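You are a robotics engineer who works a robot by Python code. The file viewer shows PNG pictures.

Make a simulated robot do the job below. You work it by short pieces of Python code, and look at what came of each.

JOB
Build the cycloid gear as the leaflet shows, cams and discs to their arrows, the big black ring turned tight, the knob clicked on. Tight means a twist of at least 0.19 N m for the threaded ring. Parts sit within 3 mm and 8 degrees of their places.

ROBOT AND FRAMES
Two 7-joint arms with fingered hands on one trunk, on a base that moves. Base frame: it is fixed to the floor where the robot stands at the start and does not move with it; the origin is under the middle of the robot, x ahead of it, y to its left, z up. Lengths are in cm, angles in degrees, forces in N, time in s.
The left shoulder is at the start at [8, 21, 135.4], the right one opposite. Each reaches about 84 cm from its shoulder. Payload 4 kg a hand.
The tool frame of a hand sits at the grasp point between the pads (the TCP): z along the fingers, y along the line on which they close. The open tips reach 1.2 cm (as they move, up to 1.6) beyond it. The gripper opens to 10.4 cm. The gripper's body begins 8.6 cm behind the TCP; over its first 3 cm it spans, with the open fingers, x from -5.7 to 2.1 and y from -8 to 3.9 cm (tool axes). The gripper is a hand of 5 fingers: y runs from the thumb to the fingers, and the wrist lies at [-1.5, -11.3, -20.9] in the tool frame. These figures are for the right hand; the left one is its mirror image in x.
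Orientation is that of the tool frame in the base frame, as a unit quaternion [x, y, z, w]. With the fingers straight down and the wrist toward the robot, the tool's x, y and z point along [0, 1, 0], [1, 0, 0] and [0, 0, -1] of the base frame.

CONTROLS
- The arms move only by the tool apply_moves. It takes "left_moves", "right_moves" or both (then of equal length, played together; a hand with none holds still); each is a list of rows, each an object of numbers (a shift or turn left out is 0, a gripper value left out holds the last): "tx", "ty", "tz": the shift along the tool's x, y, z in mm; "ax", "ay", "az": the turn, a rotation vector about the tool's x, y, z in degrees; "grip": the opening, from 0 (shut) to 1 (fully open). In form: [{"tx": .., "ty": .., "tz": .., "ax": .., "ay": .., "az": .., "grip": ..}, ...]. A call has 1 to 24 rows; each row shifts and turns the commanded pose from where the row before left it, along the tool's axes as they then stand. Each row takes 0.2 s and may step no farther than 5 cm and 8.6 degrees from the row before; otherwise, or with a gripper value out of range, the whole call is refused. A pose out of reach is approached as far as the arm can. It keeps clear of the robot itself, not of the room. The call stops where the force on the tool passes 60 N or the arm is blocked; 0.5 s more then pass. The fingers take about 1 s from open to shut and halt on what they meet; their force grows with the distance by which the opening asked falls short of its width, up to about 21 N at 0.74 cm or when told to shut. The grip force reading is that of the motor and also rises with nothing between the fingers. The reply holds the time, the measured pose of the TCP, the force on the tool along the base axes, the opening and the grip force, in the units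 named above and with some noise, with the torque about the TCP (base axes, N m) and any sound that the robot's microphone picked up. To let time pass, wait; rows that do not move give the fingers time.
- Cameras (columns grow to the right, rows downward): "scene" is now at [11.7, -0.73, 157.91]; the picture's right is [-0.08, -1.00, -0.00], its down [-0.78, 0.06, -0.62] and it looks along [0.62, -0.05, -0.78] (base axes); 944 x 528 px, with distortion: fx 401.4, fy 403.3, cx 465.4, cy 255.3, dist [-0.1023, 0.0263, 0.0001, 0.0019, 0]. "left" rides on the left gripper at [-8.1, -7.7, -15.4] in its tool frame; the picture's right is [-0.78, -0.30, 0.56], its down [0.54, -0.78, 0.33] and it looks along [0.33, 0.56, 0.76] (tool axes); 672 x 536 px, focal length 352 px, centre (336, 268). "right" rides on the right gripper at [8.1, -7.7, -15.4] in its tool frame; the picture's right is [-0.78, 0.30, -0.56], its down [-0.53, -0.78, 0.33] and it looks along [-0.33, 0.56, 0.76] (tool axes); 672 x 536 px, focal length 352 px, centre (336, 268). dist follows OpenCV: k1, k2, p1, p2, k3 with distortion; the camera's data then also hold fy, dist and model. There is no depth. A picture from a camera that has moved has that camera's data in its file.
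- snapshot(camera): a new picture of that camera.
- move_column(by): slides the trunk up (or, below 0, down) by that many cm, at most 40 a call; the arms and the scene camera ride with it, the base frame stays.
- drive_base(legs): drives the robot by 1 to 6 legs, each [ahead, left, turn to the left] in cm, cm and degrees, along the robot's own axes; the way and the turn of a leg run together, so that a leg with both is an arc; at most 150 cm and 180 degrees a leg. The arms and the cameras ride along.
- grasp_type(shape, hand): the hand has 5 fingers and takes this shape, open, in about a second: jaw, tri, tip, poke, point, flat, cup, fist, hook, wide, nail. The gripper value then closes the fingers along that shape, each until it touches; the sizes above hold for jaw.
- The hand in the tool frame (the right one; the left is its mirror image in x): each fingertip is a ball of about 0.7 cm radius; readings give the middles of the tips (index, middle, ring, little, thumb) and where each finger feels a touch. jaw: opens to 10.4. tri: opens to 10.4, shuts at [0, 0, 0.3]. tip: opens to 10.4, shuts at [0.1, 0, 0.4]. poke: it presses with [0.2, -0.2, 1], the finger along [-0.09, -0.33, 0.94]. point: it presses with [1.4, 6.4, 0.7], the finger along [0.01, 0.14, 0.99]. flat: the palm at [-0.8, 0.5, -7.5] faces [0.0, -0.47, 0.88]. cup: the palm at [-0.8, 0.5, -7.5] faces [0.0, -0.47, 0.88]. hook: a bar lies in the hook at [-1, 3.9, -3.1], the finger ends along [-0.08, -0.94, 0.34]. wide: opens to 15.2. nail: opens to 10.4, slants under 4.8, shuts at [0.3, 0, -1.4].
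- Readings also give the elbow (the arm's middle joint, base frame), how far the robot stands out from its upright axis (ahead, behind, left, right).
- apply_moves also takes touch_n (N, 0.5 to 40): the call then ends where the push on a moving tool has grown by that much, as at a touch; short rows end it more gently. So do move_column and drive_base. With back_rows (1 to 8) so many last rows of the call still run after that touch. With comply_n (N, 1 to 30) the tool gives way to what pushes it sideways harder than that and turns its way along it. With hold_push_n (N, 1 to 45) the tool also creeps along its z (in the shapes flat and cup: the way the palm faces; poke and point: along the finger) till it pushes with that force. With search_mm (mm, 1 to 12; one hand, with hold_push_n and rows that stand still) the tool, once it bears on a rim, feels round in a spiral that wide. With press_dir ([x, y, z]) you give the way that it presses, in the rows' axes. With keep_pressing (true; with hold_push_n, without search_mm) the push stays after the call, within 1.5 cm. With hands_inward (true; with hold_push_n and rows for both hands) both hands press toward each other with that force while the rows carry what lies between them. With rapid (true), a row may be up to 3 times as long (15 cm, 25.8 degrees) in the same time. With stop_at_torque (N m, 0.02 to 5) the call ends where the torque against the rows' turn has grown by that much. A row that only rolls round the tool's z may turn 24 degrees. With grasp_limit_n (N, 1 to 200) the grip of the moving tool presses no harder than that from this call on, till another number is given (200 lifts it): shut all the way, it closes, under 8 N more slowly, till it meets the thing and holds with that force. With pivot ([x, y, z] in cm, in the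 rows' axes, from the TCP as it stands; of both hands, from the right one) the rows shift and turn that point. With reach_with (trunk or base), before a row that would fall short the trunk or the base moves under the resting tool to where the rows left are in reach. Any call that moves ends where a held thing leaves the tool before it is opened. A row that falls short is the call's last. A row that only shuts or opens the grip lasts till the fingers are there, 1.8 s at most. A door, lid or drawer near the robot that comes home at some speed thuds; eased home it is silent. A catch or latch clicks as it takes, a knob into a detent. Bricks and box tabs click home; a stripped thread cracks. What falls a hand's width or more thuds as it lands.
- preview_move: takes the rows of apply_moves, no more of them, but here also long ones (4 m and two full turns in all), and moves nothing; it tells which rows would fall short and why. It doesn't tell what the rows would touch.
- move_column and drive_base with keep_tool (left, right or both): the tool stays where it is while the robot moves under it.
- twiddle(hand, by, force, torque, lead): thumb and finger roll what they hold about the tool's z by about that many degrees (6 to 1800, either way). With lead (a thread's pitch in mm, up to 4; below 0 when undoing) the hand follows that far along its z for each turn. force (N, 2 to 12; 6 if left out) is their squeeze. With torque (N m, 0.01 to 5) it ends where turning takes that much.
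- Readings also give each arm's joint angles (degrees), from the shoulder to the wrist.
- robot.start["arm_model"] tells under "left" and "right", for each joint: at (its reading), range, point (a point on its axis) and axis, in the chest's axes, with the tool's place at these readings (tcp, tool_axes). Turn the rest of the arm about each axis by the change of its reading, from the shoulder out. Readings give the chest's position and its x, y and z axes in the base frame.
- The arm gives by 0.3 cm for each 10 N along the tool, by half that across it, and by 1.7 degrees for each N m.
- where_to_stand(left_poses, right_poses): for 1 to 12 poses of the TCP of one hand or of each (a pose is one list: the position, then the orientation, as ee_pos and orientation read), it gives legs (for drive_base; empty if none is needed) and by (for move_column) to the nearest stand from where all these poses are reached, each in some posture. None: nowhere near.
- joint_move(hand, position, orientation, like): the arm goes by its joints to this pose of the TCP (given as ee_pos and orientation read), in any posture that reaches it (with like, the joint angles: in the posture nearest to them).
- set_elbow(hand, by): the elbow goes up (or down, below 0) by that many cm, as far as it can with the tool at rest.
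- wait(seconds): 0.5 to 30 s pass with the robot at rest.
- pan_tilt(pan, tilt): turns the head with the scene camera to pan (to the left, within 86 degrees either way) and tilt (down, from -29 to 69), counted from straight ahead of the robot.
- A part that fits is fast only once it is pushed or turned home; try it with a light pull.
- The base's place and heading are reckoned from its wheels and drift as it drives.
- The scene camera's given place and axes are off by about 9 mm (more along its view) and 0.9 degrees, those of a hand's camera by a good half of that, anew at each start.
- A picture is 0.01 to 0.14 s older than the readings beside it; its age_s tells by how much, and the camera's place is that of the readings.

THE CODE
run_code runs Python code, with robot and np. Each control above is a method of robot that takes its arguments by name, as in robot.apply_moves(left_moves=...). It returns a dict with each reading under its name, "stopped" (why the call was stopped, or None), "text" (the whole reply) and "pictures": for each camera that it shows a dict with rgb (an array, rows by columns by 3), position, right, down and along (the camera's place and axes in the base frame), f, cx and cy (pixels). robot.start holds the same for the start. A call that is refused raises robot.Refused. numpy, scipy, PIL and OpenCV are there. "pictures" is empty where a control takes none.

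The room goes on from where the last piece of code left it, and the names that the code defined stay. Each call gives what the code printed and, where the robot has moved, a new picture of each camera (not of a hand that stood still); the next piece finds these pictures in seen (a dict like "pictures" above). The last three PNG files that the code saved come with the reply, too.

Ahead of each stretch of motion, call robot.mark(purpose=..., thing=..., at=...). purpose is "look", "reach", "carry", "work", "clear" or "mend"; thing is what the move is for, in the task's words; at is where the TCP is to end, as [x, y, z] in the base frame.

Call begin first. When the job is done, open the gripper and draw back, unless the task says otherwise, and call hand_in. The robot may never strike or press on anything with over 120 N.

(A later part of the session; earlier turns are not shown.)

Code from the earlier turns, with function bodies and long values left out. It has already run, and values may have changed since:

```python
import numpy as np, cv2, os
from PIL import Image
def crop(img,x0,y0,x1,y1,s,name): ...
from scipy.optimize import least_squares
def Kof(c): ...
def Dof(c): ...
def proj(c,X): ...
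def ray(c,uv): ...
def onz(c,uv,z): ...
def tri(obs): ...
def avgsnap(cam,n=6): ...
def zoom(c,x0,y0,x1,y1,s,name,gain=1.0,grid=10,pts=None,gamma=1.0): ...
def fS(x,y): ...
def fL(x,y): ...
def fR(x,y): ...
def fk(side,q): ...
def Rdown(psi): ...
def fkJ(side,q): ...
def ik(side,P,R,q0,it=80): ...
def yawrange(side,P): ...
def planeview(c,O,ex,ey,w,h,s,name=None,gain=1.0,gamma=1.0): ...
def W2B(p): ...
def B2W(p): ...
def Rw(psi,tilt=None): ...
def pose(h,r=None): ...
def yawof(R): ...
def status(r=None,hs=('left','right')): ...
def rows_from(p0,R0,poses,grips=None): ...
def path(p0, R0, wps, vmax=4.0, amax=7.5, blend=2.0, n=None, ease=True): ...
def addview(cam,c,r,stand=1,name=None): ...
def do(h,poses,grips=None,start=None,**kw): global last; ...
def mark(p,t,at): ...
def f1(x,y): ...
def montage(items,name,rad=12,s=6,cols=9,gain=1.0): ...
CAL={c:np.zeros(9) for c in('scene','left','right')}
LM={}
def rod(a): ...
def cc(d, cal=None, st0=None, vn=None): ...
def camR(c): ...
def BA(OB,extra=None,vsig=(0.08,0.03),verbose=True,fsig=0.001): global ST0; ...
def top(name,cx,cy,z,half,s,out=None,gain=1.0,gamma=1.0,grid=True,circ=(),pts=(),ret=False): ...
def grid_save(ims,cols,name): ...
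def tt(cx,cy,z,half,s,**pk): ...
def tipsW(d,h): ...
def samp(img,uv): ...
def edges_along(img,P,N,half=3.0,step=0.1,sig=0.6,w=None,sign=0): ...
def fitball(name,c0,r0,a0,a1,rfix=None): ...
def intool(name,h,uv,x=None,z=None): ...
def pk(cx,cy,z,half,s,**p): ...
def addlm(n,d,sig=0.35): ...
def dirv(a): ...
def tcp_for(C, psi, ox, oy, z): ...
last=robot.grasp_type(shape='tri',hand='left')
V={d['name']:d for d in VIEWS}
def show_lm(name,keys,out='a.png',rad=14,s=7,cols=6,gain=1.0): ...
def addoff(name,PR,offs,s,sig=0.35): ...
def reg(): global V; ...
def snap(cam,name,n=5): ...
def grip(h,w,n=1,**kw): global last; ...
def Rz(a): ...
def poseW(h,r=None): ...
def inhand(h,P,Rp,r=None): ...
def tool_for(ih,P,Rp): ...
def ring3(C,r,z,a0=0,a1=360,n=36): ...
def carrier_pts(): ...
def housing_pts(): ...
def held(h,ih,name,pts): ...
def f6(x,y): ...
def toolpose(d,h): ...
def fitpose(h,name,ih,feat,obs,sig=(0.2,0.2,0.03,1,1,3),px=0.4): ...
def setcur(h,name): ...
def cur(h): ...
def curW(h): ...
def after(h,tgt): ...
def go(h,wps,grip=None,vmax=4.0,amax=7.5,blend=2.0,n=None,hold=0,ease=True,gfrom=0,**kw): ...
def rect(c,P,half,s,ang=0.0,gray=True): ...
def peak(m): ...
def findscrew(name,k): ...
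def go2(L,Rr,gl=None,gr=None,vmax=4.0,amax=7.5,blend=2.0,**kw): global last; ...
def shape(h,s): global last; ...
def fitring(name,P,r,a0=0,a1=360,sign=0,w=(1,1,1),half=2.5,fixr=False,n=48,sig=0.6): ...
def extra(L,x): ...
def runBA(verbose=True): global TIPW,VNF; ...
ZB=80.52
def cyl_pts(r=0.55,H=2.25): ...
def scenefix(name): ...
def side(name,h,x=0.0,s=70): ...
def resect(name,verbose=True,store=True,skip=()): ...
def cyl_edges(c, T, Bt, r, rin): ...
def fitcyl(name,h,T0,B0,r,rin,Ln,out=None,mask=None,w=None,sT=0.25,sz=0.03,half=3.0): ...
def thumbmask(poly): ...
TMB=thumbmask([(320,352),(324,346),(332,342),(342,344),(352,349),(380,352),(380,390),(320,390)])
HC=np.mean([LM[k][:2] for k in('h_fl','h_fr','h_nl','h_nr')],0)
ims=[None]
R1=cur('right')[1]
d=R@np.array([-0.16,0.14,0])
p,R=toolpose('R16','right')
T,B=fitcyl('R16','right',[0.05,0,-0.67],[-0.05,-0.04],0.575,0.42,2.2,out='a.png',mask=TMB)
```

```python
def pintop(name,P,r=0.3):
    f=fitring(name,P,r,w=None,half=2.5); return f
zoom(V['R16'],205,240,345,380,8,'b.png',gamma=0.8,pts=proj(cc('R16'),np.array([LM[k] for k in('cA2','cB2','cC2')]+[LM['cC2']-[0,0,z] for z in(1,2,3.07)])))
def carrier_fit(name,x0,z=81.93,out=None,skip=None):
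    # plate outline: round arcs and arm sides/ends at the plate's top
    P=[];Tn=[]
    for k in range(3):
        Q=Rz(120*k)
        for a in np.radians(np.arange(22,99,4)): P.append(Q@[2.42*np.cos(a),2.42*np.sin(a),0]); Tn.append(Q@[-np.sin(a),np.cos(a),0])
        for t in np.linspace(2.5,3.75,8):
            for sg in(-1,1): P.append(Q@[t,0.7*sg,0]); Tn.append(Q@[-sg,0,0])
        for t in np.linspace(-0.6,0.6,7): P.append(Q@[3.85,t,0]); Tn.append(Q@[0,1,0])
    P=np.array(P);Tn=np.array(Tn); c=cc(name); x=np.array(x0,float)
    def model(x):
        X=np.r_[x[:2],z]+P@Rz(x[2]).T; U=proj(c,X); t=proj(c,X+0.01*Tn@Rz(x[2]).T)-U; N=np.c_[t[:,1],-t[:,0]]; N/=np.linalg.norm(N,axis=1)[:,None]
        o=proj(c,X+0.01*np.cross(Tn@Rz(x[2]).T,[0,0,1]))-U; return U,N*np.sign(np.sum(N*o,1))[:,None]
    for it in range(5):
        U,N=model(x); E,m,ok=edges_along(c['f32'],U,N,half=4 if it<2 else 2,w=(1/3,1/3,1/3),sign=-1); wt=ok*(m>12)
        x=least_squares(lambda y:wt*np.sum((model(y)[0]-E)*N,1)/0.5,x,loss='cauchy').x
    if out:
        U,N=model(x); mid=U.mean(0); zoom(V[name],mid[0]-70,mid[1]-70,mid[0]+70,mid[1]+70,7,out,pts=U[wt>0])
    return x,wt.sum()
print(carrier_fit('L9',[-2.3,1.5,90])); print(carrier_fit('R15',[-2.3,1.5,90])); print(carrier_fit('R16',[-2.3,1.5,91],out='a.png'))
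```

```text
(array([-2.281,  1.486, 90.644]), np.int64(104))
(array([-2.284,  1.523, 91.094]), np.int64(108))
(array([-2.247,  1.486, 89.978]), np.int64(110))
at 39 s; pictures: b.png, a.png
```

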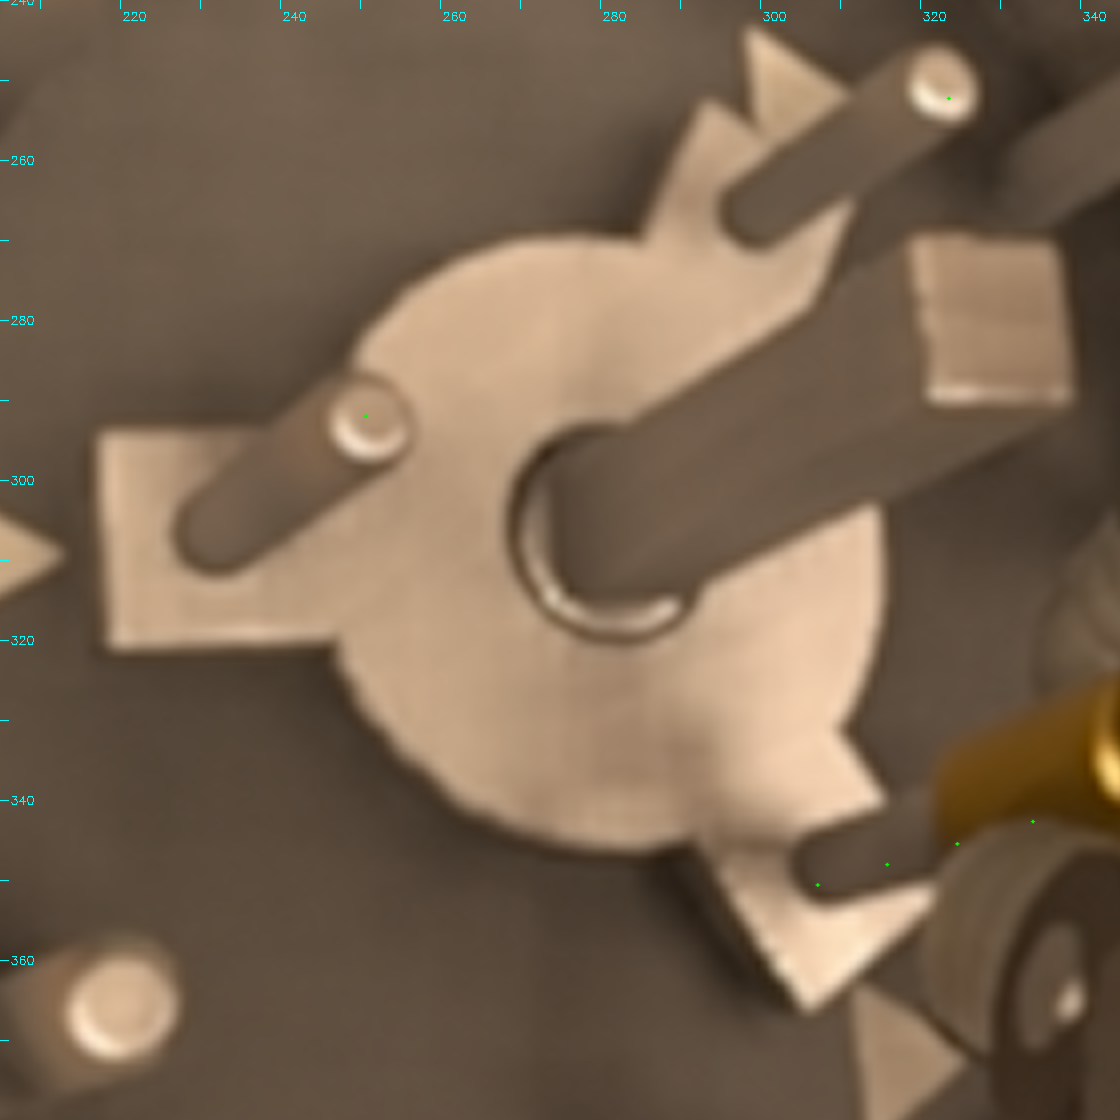

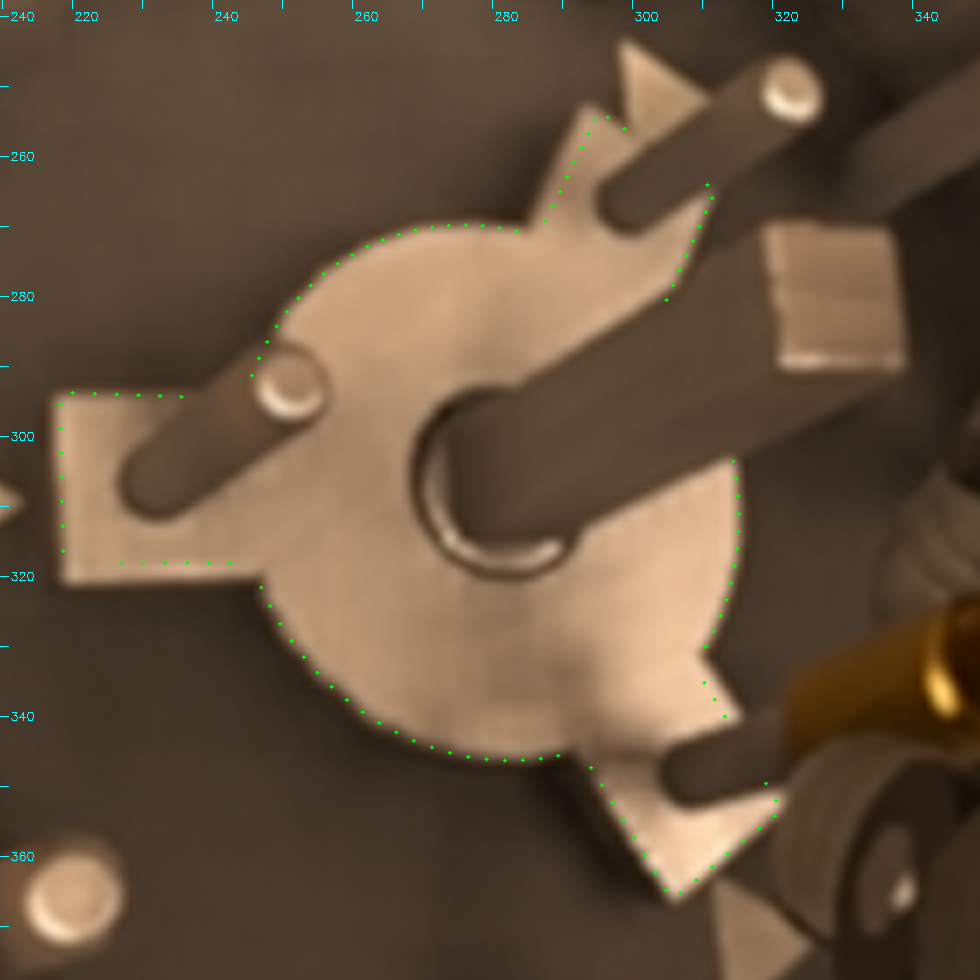

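```python
import inspect
def carrier_fit(name,x0,z=81.93,out=None):
    P=[];Tn=[]
    for k in range(3):
        Q=Rz(120*k)
        for a in np.radians(np.arange(24,97,4)): P.append(Q@[2.45*np.cos(a),2.45*np.sin(a),0]); Tn.append(Q@[-np.sin(a),np.cos(a),0])
        for t in np.linspace(2.55,3.75,8):
            for sg in(-1,1): P.append(Q@[t,0.765*sg,0]); Tn.append(Q@[-sg,0,0])
        for t in np.linspace(-0.6,0.6,7): P.append(Q@[3.89,t,0]); Tn.append(Q@[0,1,0])
    P=np.array(P);Tn=np.array(Tn); c=cc(name); x=np.array(x0,float)
    def model(x):
        X=np.r_[x[:2],z]+P@Rz(x[2]).T; U=proj(c,X); t=proj(c,X+0.01*Tn@Rz(x[2]).T)-U; N=np.c_[t[:,1],-t[:,0]]; N/=np.linalg.norm(N,axis=1)[:,None]
        o=proj(c,X+0.01*np.cross(Tn@Rz(x[2]).T,[0,0,1]))-U; return U,N*np.sign(np.sum(N*o,1))[:,None]
    for it in range(5):
        U,N=model(x); E,m,ok=edges_along(c['f32'],U,N,half=4 if it<2 else 2,w=(1/3,1/3,1/3),sign=-1); wt=ok*(m>12)
        x=least_squares(lambda y:wt*np.sum((model(y)[0]-E)*N,1)/0.7,x,loss='soft_l1').x
    if out:
        U,N=model(x); mid=U.mean(0); zoom(V[name],mid[0]-70,mid[1]-70,mid[0]+70,mid[1]+70,7,out,pts=U[wt>0])
    return x
for k in('L9','R15','R16'): print(k,carrier_fit(k,[-2.3,1.5,90.5]))
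setcur('right','R16'); p,R=curW('right'); R1=cur('right')[1]
go('right',[(p+[-0.08,0.06,-0.6],R1),(np.r_[p[:2]+[-0.08,0.06],83.65],R1)],vmax=0.5,blend=0.05,touch_n=3,ease=False)
status(hs=['right'])
mark('clear','second bush',p+[0,0,2.5])
grip('right',2.2)
p,R=curW('right')
go('right',[(p+[0,0,4.6],R1)],vmax=2.0)
status(hs=['right'])
snap('right','R17'); resect('R17'); print(carrier_fit('R17',[-2.3,1.5,91],out='a.png'),toolpose('R17','right')[0],curW('right')[0])
```

```text
L9 [-2.279  1.498 89.657]
R15 [-2.283  1.516 89.863]
R16 [-2.242  1.481 91.158]
right W [-4.87 -0.14 83.57] yaw -30.2 z [ 0.006  0.002 -1.   ] F [ 0.1  0.2 -0.3] M [-0.01 -0.02 -0.02] w 0.52 gf 4.2 tip q [-45.2, 13.0, -16.7, 86.7, -34.0, -99.0, 87.3]
   tips [[0.11, 0.96, 0.52], [-0.91, -0.34, -5.51], [-2.48, -0.62, -6.26], [-3.67, -0.74, -6.72], [-0.02, -1.22, 0.35]] {'right_touch': [[0.08, 0.46, 0.37], None, None, None, [0.03, -0.57, 0.29]], "right joints allow a turn about the tool's z of": [120.0, -280.0]}
t 40.2 stopped None {}
right W [-5.01 -0.29 88.28] yaw -30.2 z [ 0.006  0.002 -1.   ] F [-0.   0.3 -0.8] M [ 0.03  0.   -0.01] w 2.28 gf 0.1 tip q [-45.3, 15.6, -16.8, 93.0, -34.3, -106.4, 82.5]
   tips [[-0.03, 1.82, 0.36], [-0.75, -0.37, -4.86], [-2.52, -0.74, -5.6], [-3.56, -0.88, -6.21], [0.03, -1.85, 0.32]] {"right joints allow a turn about the tool's z of": [20.0, -280.0]}
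t 42.9 stopped None {}
resect R17 ['h_fl', 'h_fr', 'h_nl', 'rb_nl'] [ 0.01  -0.017 -0.002 -0.083 -0.033  0.045] res [-0.  -0.  -0.3 -0.   0.1  0.  -0.1 -0.1]
[-2.226  1.473 91.605] [-4.913 -0.147 88.23 ] [-4.89  -0.142 88.25 ]
at 43 s; pictures: scene, right, a.png
```

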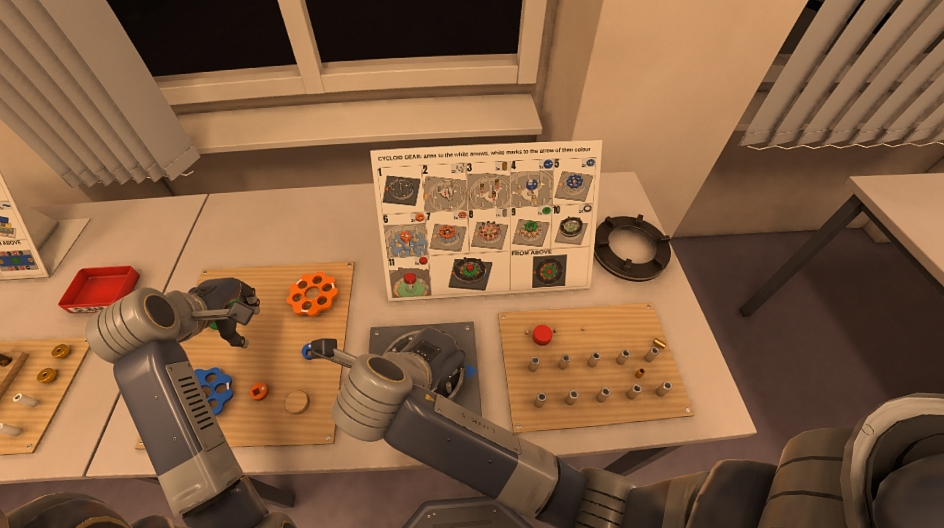

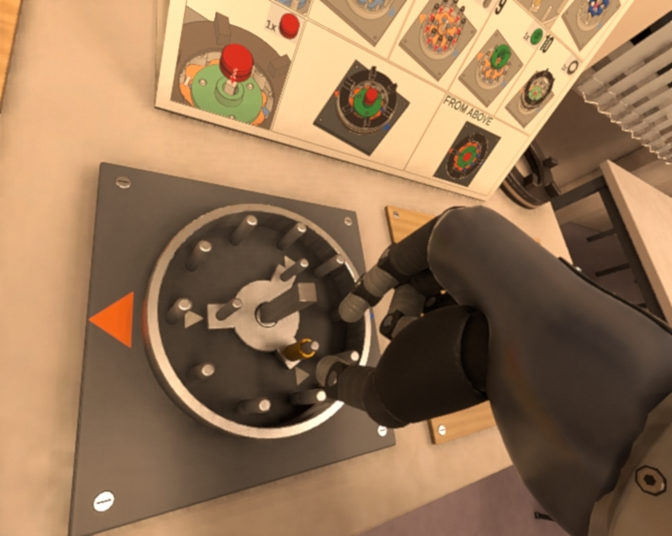

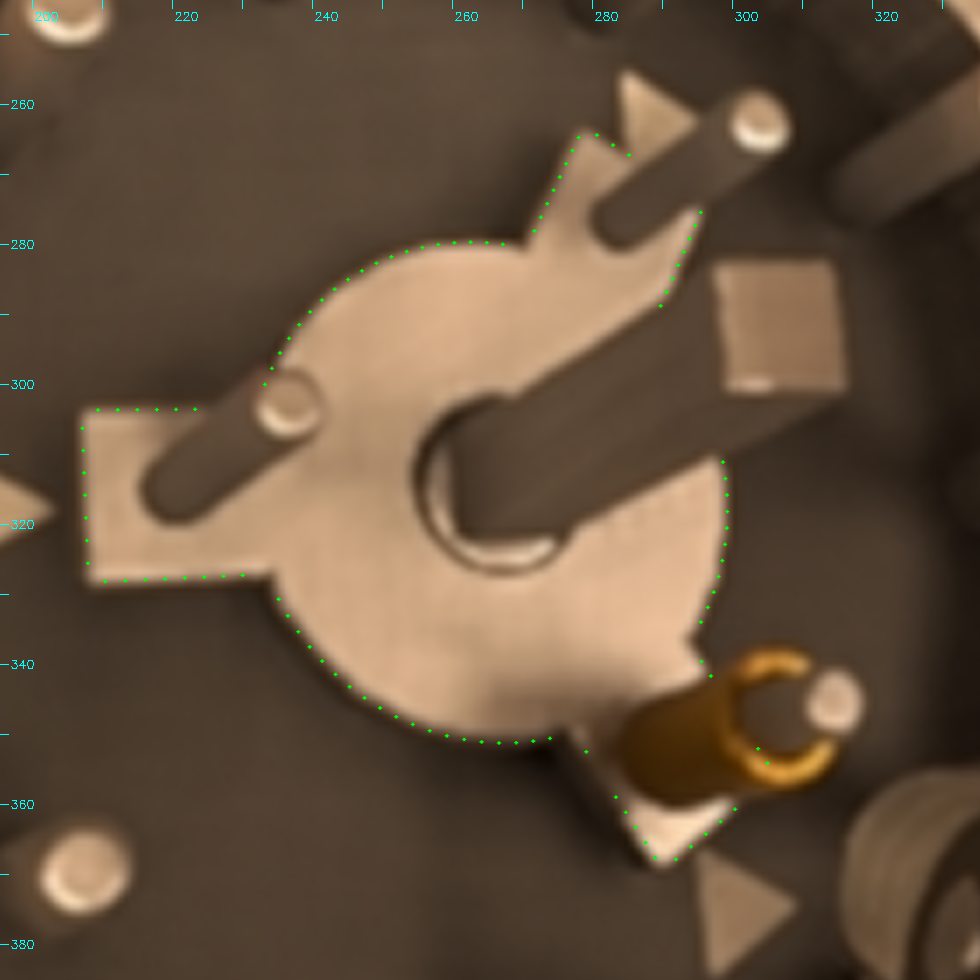

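```python
setcur('right','R17')
B3=np.array([-4.817,-37.61])
mark('reach','third brass bush',(*B3,82.0))
go('right',[((*B3,88.0),Rw(0)),((*B3,82.02),Rw(0))],grip=2.4,vmax=3.5,blend=1.5,hold=1)
status(hs=['right'])
snap('right','R18'); resect('R18',store=False); p,R=toolpose('R18','right'); print(p,(np.r_[B3,82.74]-p)@R)
T,B=fitcyl('R18','right',(np.r_[B3,82.74]-p)@R,(np.r_[B3,80.54]-p)@R,0.575,0.42,2.2,out='a.png'); print(T,B)
```

```text
right W [ -4.81 -37.61  82.03] yaw -0.2 z [-0.004 -0.001 -1.   ] F [-0.  -0.1  0.2] M [-0.01  0.01 -0.02] w 2.33 gf 0.1 tip q [-18.5, -20.0, 45.1, 107.0, 29.8, -58.8, -27.0]
   tips [[0.02, 1.81, 0.45], [-0.75, -0.37, -4.86], [-2.52, -0.74, -5.6], [-3.56, -0.88, -6.21], [0.03, -1.85, 0.32]] {"right joints allow a turn about the tool's z of": [130.0, -30.0]}
t 46.7 stopped None {}
resect R18 ['rb_nr', 'ro8'] [-0.005 -0.006  0.011 -0.048  0.048  0.038] res [-0.2  0.1  0.1 -0. ]
[ -4.775 -37.602  82.047] [-0.009 -0.045 -0.693]
[ 0.006 -0.123 -0.705] [-0.075 -0.05   1.493]
at 47 s; pictures: scene, right, a.png
```

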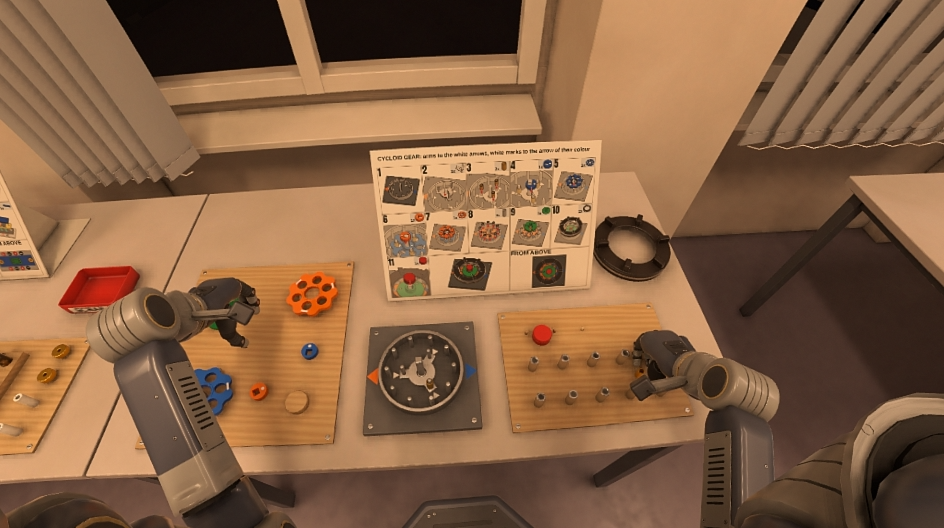

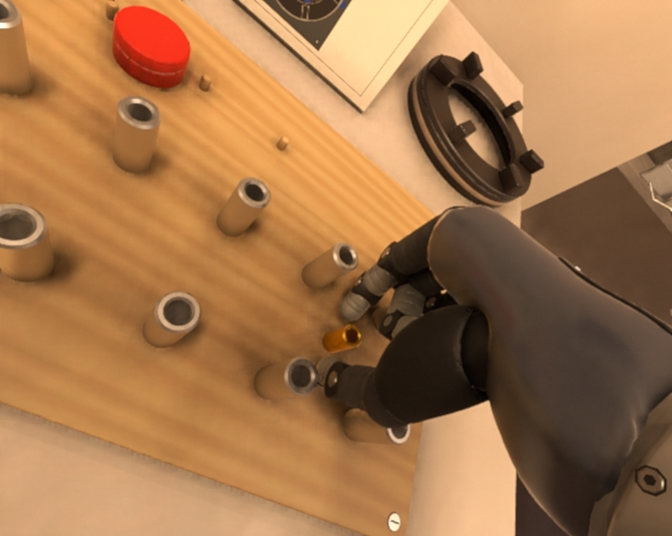

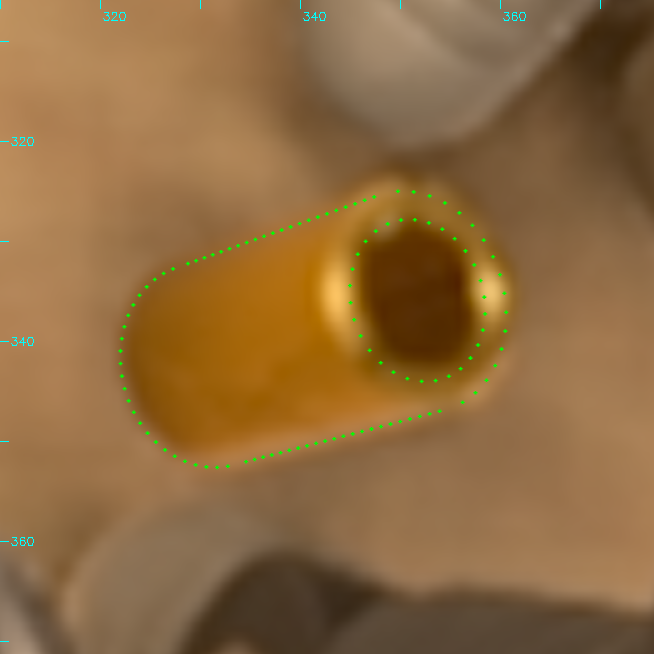

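```python
def preview(h,wps,**kw):
    p0,R0=cur(h); poses=path(p0,R0,[(W2B(p),R) for p,R in wps],**kw)
    r=robot.preview_move(**{h+'_moves':rows_from(p0,R0,poses[:24])}); print(r['text']); return r
setcur('right','R18')
grip('right',0,grasp_limit_n=4); status(hs=['right'])
CARR=np.array([-2.226,1.473,91.6])
def cpin(k): return np.r_[CARR[:2],85.02]+3.1*dirv(CARR[2]+120*k)
p,R=curW('right'); tg=tcp_for(cpin(0),20,-0.04,-0.05,87.0)
wps=[(p+[0,0,8],Rw(0)),(tg+[0,0,3.6],Rw(20)),(tg,Rw(20))]
preview('right',wps,vmax=3.5,blend=1.5)
if last['right_gripper_width']>0.3:
    mark('carry','third bush onto the left carrier pin',tg-[0,0,2.2])
    go('right',wps,vmax=3.5,blend=1.5,hold=2)
    status(hs=['right'])
    snap('right','R19'); resect('R19'); p,R=toolpose('R19','right'); print(p,tg,(cpin(0)-p)@R)
    T,B=fitcyl('R19','right',[0.05,0,-0.69],[-0.05,-0.04],0.575,0.42,2.2,out='a.png',mask=TMB); print(T,B)
    print(carrier_fit('R19',CARR,out='b.png'))
```

```text
right W [ -4.82 -37.61  82.02] yaw -0.2 z [-0.007 -0.    -1.   ] F [-0.4 -0.7  0. ] M [ 0.04 -0.03  0.  ] w 0.99 gf 4.5 tip q [-18.5, -20.0, 45.1, 106.9, 29.8, -58.8, -27.0]
   tips [[0.11, 1.09, 0.46], [-0.77, -0.28, -5.27], [-2.58, -0.66, -6.02], [-3.61, -0.81, -6.66], [-0.01, -1.2, 0.25]] {'right_mean force': [-0.01, -0.25, 0.13], 'right_touch': [[0.13, 0.63, 0.39], None, None, None, [-0.02, -0.49, 0.34]], "right joints allow a turn about the tool's z of": [130.0, -30.0]}
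t 48.2 stopped None {}
every row is in reach
right fingertips at the last pose, as now bent (base frame): [[78.4, 1.3, 86.5], [77.8, -0.2, 92.2], [78.4, -1.8, 92.9], [79.0, -2.8, 93.5], [76.7, -0.1, 86.6]]
right W [-2.55  4.58 86.87] yaw 20.2 z [ 0.003  0.    -1.   ] F [ 1.   0.8 -0.7] M [-0.01 -0.02  0.01] w 0.98 gf 4.1 tip q [-47.3, 9.6, -3.1, 96.7, -18.7, -74.2, 31.5]
   tips [[0.11, 1.09, 0.46], [-0.81, -0.3, -5.5], [-2.52, -0.64, -6.24], [-3.59, -0.64, -6.82], [-0.01, -1.2, 0.25]] {'right_mean force': [-0.07, -0.1, -0.04], 'right_touch': [[0.11, 0.73, 0.37], None, None, None, [0.07, -0.54, 0.29]], "right joints allow a turn about the tool's z of": [160.0, -210.0]}
t 52.8 stopped None {}
resect R19 ['h_nl'] [ 0.005 -0.003  0.004 -0.033 -0.06  -0.001] res [-0.  -0.1]
[-2.601  4.596 86.788] [-2.279  4.626 87.   ] [-0.122  0.258  1.769]
[-0.005  0.054 -0.686] [-0.013  0.158  1.512]
[-2.269  1.548 91.63 ]
at 53 s; pictures: scene, right, a.png, b.png
```

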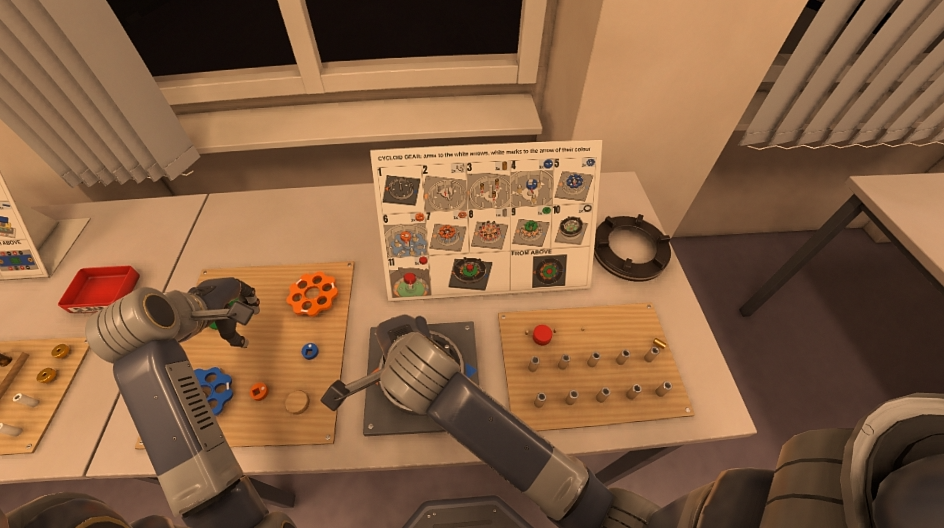

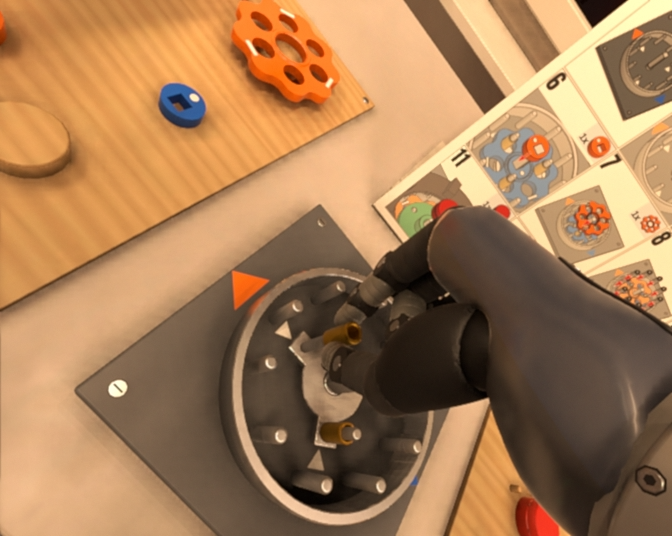

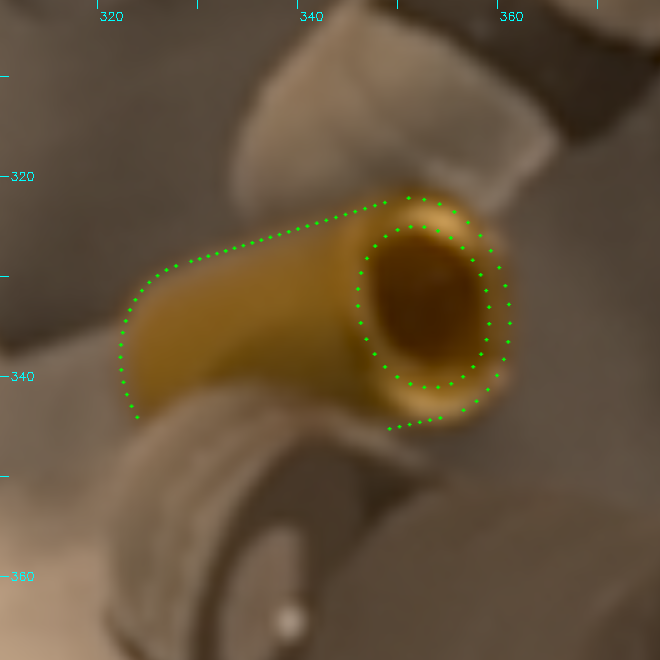

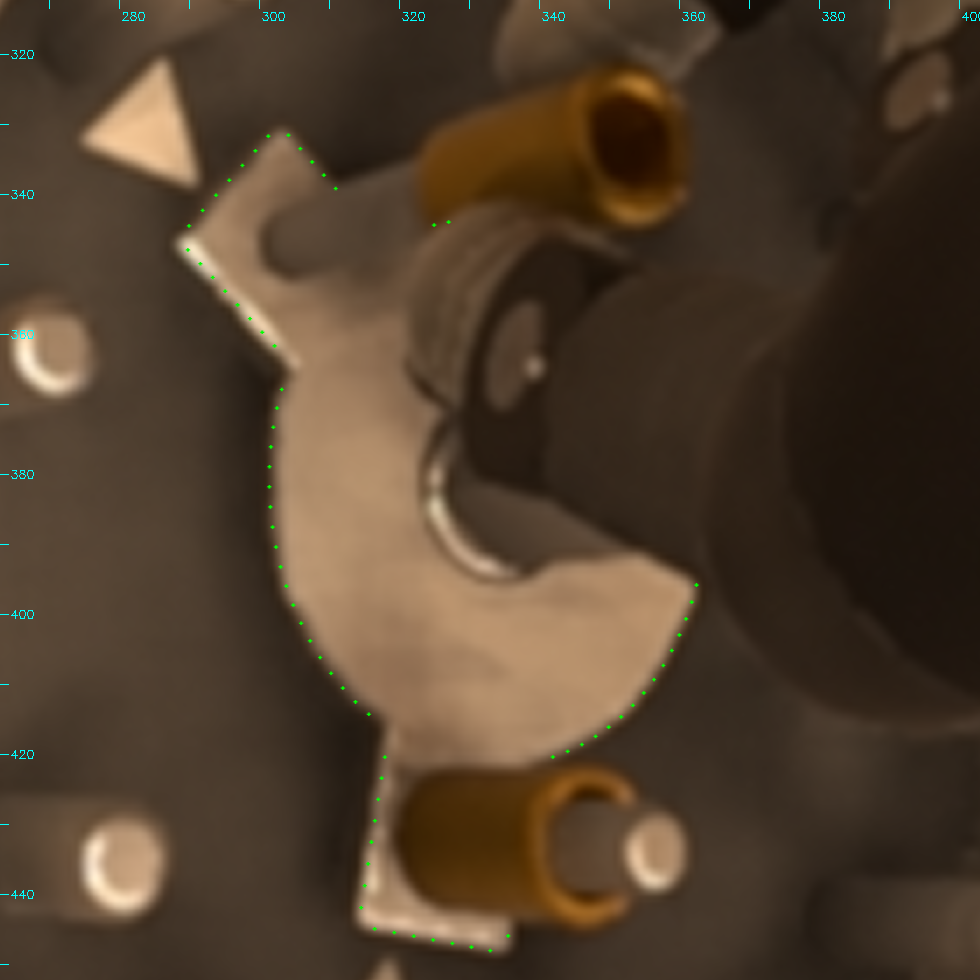

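```python
setcur('right','R19'); p,R=curW('right'); R1=cur('right')[1]
d=R@np.array([-0.02,0.10,0]); d[2]=0
go('right',[(p+d+[0,0,-0.08],R1),(np.r_[(p+d)[:2],85.05],R1)],vmax=0.3,blend=0.03,touch_n=2.5,ease=False)
status(hs=['right'])
snap('right','R20'); resect('R20'); p,R=toolpose('R20','right'); print(p)
T,B=fitcyl('R20','right',[0.05,0,-0.69],[-0.05,0.1],0.575,0.42,2.2,out='a.png',mask=TMB); print(T,B)
print(carrier_fit('R20',CARR,out='b.png'))
```

```text
right W [-2.48  4.65 85.21] yaw 20.2 z [ 0.003  0.    -1.   ] F [0.6 0.5 0.7] M [-0.01  0.02  0.02] w 0.98 gf 3.7 tip q [-47.2, 8.8, -3.1, 94.1, -19.0, -70.9, 32.6]
   tips [[0.11, 1.09, 0.46], [-0.81, -0.3, -5.5], [-2.52, -0.64, -6.24], [-3.59, -0.64, -6.82], [-0.01, -1.2, 0.25]] {'right_touch': [[0.12, 0.62, 0.45], None, None, None, [-0.07, -0.48, 0.4]], "right joints allow a turn about the tool's z of": [150.0, -210.0]}
t 54.4 stopped None {}
resect R20 ['h_nl'] [-0.004 -0.002 -0.002 -0.012  0.05  -0.024] res [-0.  0.]
[-2.5    4.65  85.127]
[-0.008  0.041 -0.695] [-0.035  0.163  1.502]
[-2.287  1.559 92.409]
at 54 s; pictures: scene, right, a.png, b.png
```

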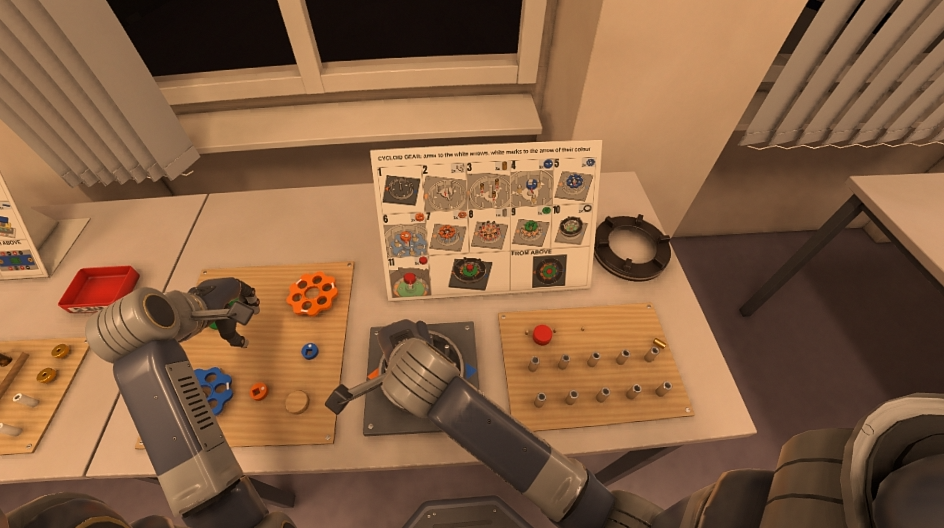

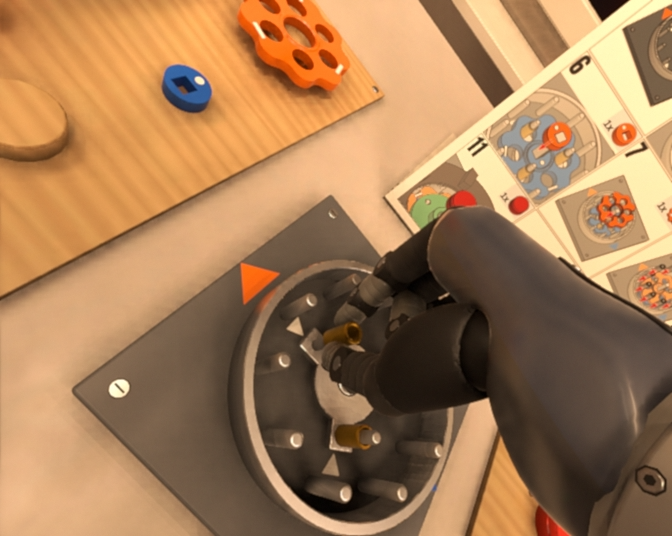

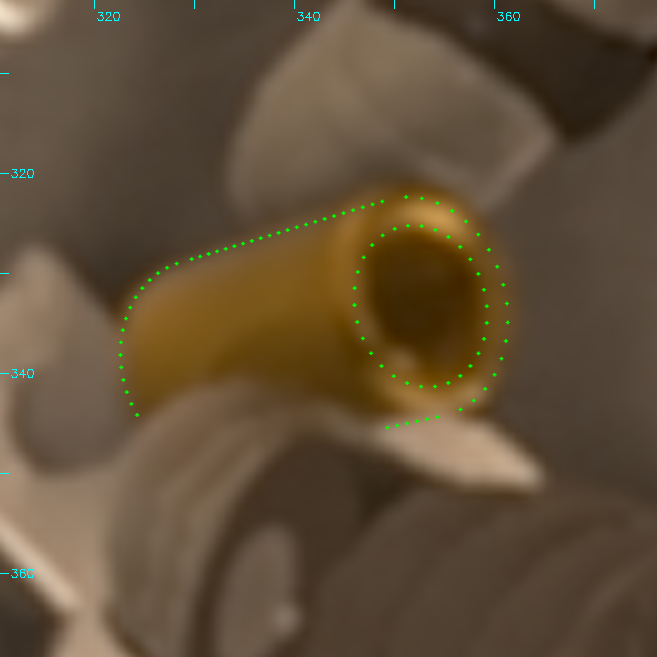

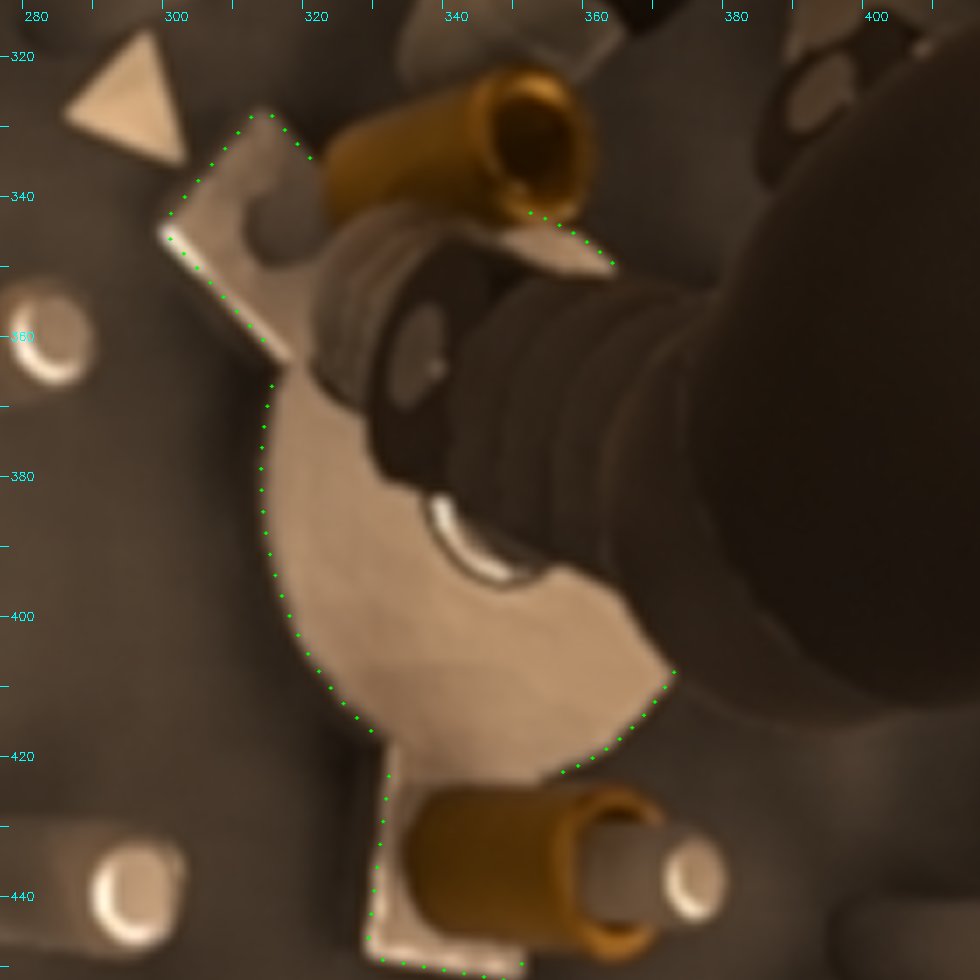

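```python
setcur('right','R20'); R1=cur('right')[1]; p,R=curW('right')
mark('clear','third bush',p+[0,0,5.5])
grip('right',2.1)
go('right',[(p+[0,0,5.5],R1)],vmax=2.5)
status(hs=['right'])
snap('right','R21'); resect('R21'); print(carrier_fit('R21',CARR,out='a.png'))
def chest(r=None):
    r=r or last; return np.array(r['chest position']),np.array(r['chest axes']).T
def iktest(h,poses,q0=None,verbose=True):
    cp,cR=chest(); q=np.array(q0 if q0 is not None else last[h+'_joint angles'],float); out=[]
    for p,R in poses:
        q,e,pts=ik(h,cR.T@(p-cp),cR.T@R,q,40); out.append((q.copy(),e,B2W(cp+pts@cR.T)))
    if verbose: print('max err %.2f'%max(o[1] for o in out),'end q',out[-1][0].round(0),'e %.2f'%out[-1][1],'elbow',out[-1][2][3].round(0),'wrist',out[-1][2][5].round(0))
    return out
LB=np.array([0.95,-43.6])
a=iktest('right',path(*cur('right'),[(W2B((*LB,88)),Rw(-43,[0,-45,0])),(W2B((*LB,81.5)),Rw(-43,[0,-45,0]))]))
for y in(0,15,30,45):
    b=iktest('right',path(W2B((*LB,88)),Rw(-43,[0,-45,0]),[(W2B((0.5,0,87)),Rw(y,[0,45,0]))]),a[-1][0])
preview('right',[((*LB,88),Rw(-43,[0,-45,0])),((*LB,81.5),Rw(-43,[0,-45,0]))])
```

```text
right W [-2.53  4.66 90.78] yaw 20.2 z [ 0.003  0.    -1.   ] F [ 0.7  0.4 -0.6] M [-0.    0.02  0.02] w 2.13 gf 0.1 tip q [-47.1, 12.9, -3.5, 100.8, -18.0, -81.3, 29.4]
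   tips [[0.0, 1.82, 0.38], [-0.97, -0.4, -4.74], [-2.5, -0.71, -5.5], [-3.77, -0.85, -6.18], [0.01, -1.72, 0.32]] {"right joints allow a turn about the tool's z of": [160.0, -220.0]}
t 57.2 stopped None {}
resect R21 ['h_nl'] [-0.005 -0.    -0.003  0.004  0.043 -0.013] res [0. 0.]
[-2.278  1.527 92.86 ]
max err 0.00 end q [-44.  22.  66.  73. -76. -69.  25.] e 0.00 elbow [-26. -16.  99.] wrist [  2. -26.  97.]
max err 0.00 end q [-87.  56. 128.  99.  15. -66. -45.] e 0.00 elbow [-33.   1. 112.] wrist [-11. -16. 101.]
max err 0.00 end q [-83.  43. 114.  94.  17. -78. -39.] e 0.00 elbow [-32.  -4. 106.] wrist [ -6. -18. 101.]
max err 0.00 end q [-69.  20.  78.  85.  36. -81. -26.] e 0.00 elbow [-31. -15.  99.] wrist [ -1. -19. 101.]
max err 0.00 end q [-55.  51. 100.  74.  -4. -99. -61.] e 0.00 elbow [-21.  -4. 109.] wrist [  4. -19. 101.]
every row is in reach
right fingertips at the last pose, as now bent (base frame): [[96.2, -45.7, 81.4], [95.6, -42.1, 85.6], [95.1, -42.4, 87.3], [94.8, -42.7, 88.6], [93.0, -44.0, 81.4]]
at 57 s; pictures: scene, right, a.png
```

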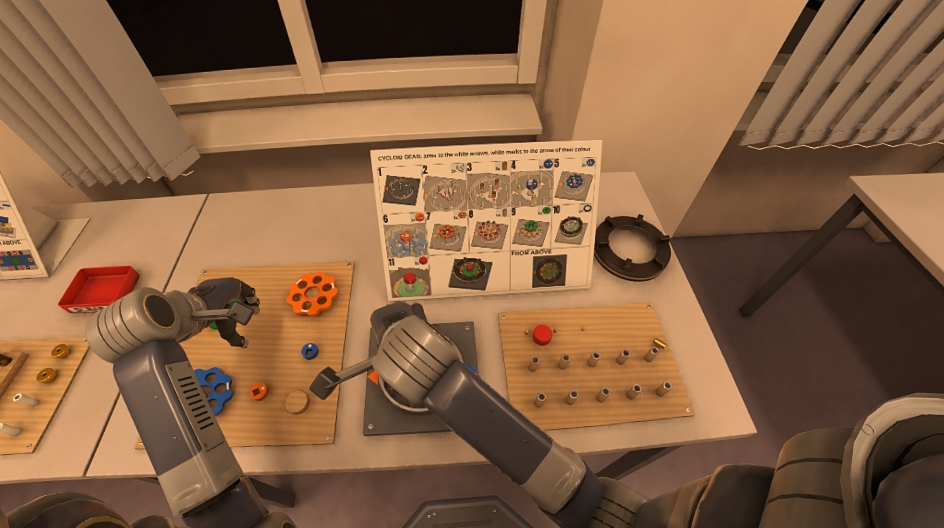

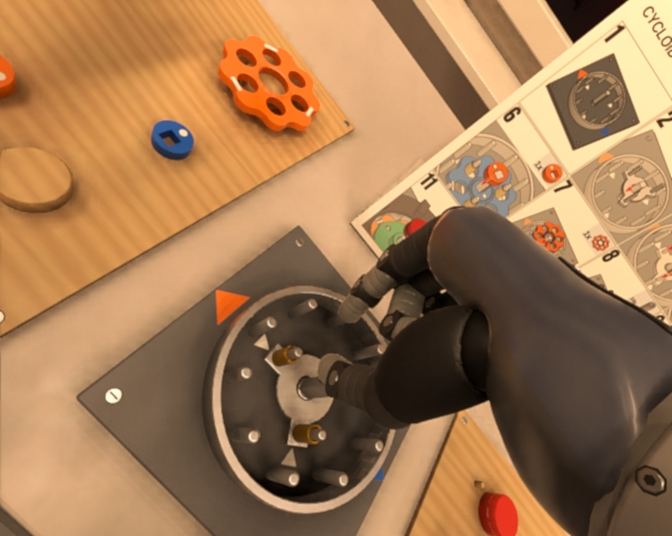

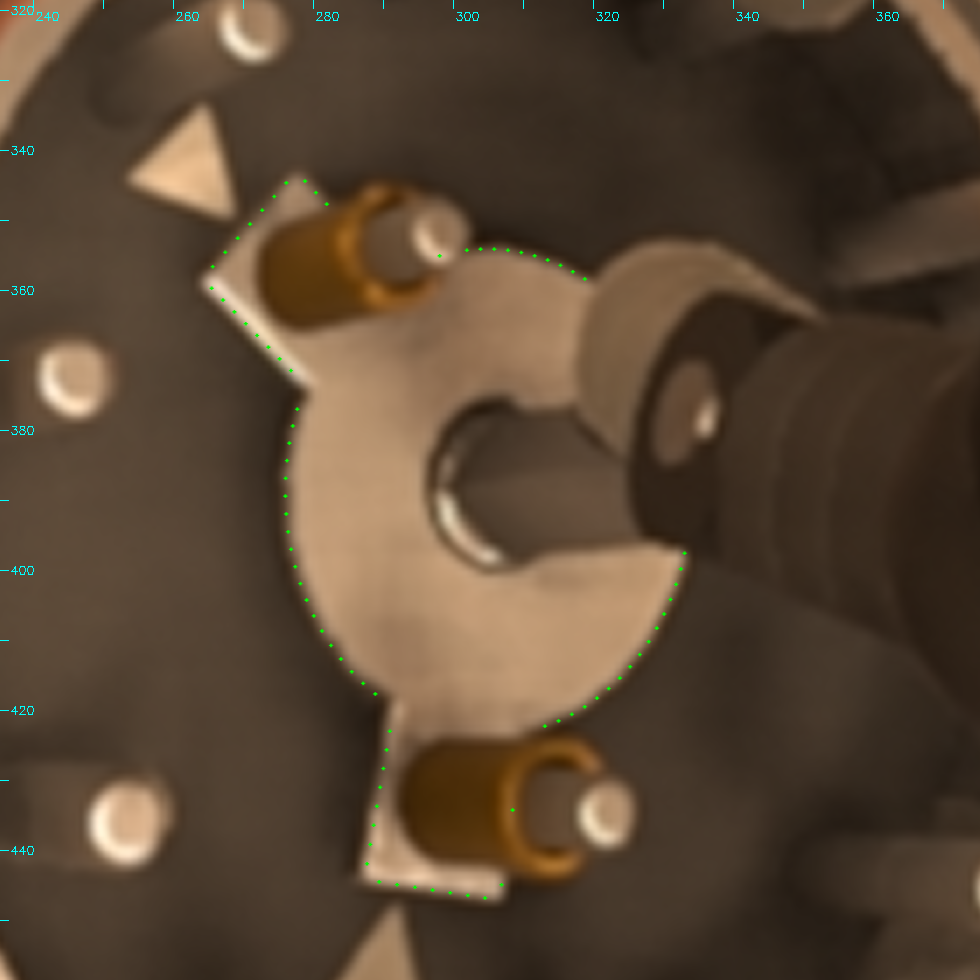

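```python
CARR=np.array([-2.27,1.52,92.86])
setcur('right','R21'); LB=np.array([0.925,-43.6]); LA=47.8
RP=Rw(LA-90,[0,-45,0])
tg=tcp_for(LB,LA-90,-0.25,-0.03,84.2)
mark('mend','fallen first bush',tg-[0,0,2.7])
go('right',[(tg+[0,0,5],RP),(tg,RP)],grip=2.0,vmax=3.5,blend=2.0,hold=1)
status(hs=['right'])
snap('right','R22'); resect('R22',store=False); p,R=toolpose('R22','right'); print(p,tg)
def lying(C,ang,r=0.575,L=2.2):
    a=dirv(ang); P=[]
    for s_ in(-1,1):
        for t in np.radians(np.arange(0,360,20)): P.append(np.r_[C[:2],ZB+r]+s_*L/2*a+r*(np.cos(t)*dirv(ang+90)+np.sin(t)*np.array([0,0,1.])))
    return np.array(P)
zoom(V['R22'],250,270,410,430,7,'a.png',gamma=0.8,pts=proj(cc('R22'),np.vstack([lying(LB,LA),LM['ro5']])))
```

```text
right W [  1.16 -43.63  84.23] yaw -41.8 z [-0.469 -0.529 -0.707] F [-0.7  0.4  0.2] M [ 0.03  0.02 -0.04] w 2.06 gf 0.1 tip q [-15.4, 12.8, 21.6, 78.6, -60.1, -82.3, 25.4]
   tips [[-0.01, 1.73, 0.31], [-0.97, -0.4, -4.74], [-2.5, -0.71, -5.5], [-3.77, -0.85, -6.18], [0.01, -1.72, 0.32]] {"right joints allow a turn about the tool's z of": [80.0, -160.0]}
t 61.1 stopped None {}
resect R22 ['rb_fr', 'ro5'] [ 0.007  0.002  0.017 -0.031 -0.087 -0.014] res [ 0.4 -0.1 -0.3  0. ]
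[  1.378 -43.65   84.062] [  1.115 -43.435  84.2  ]
at 61 s; pictures: scene, right, a.png
```

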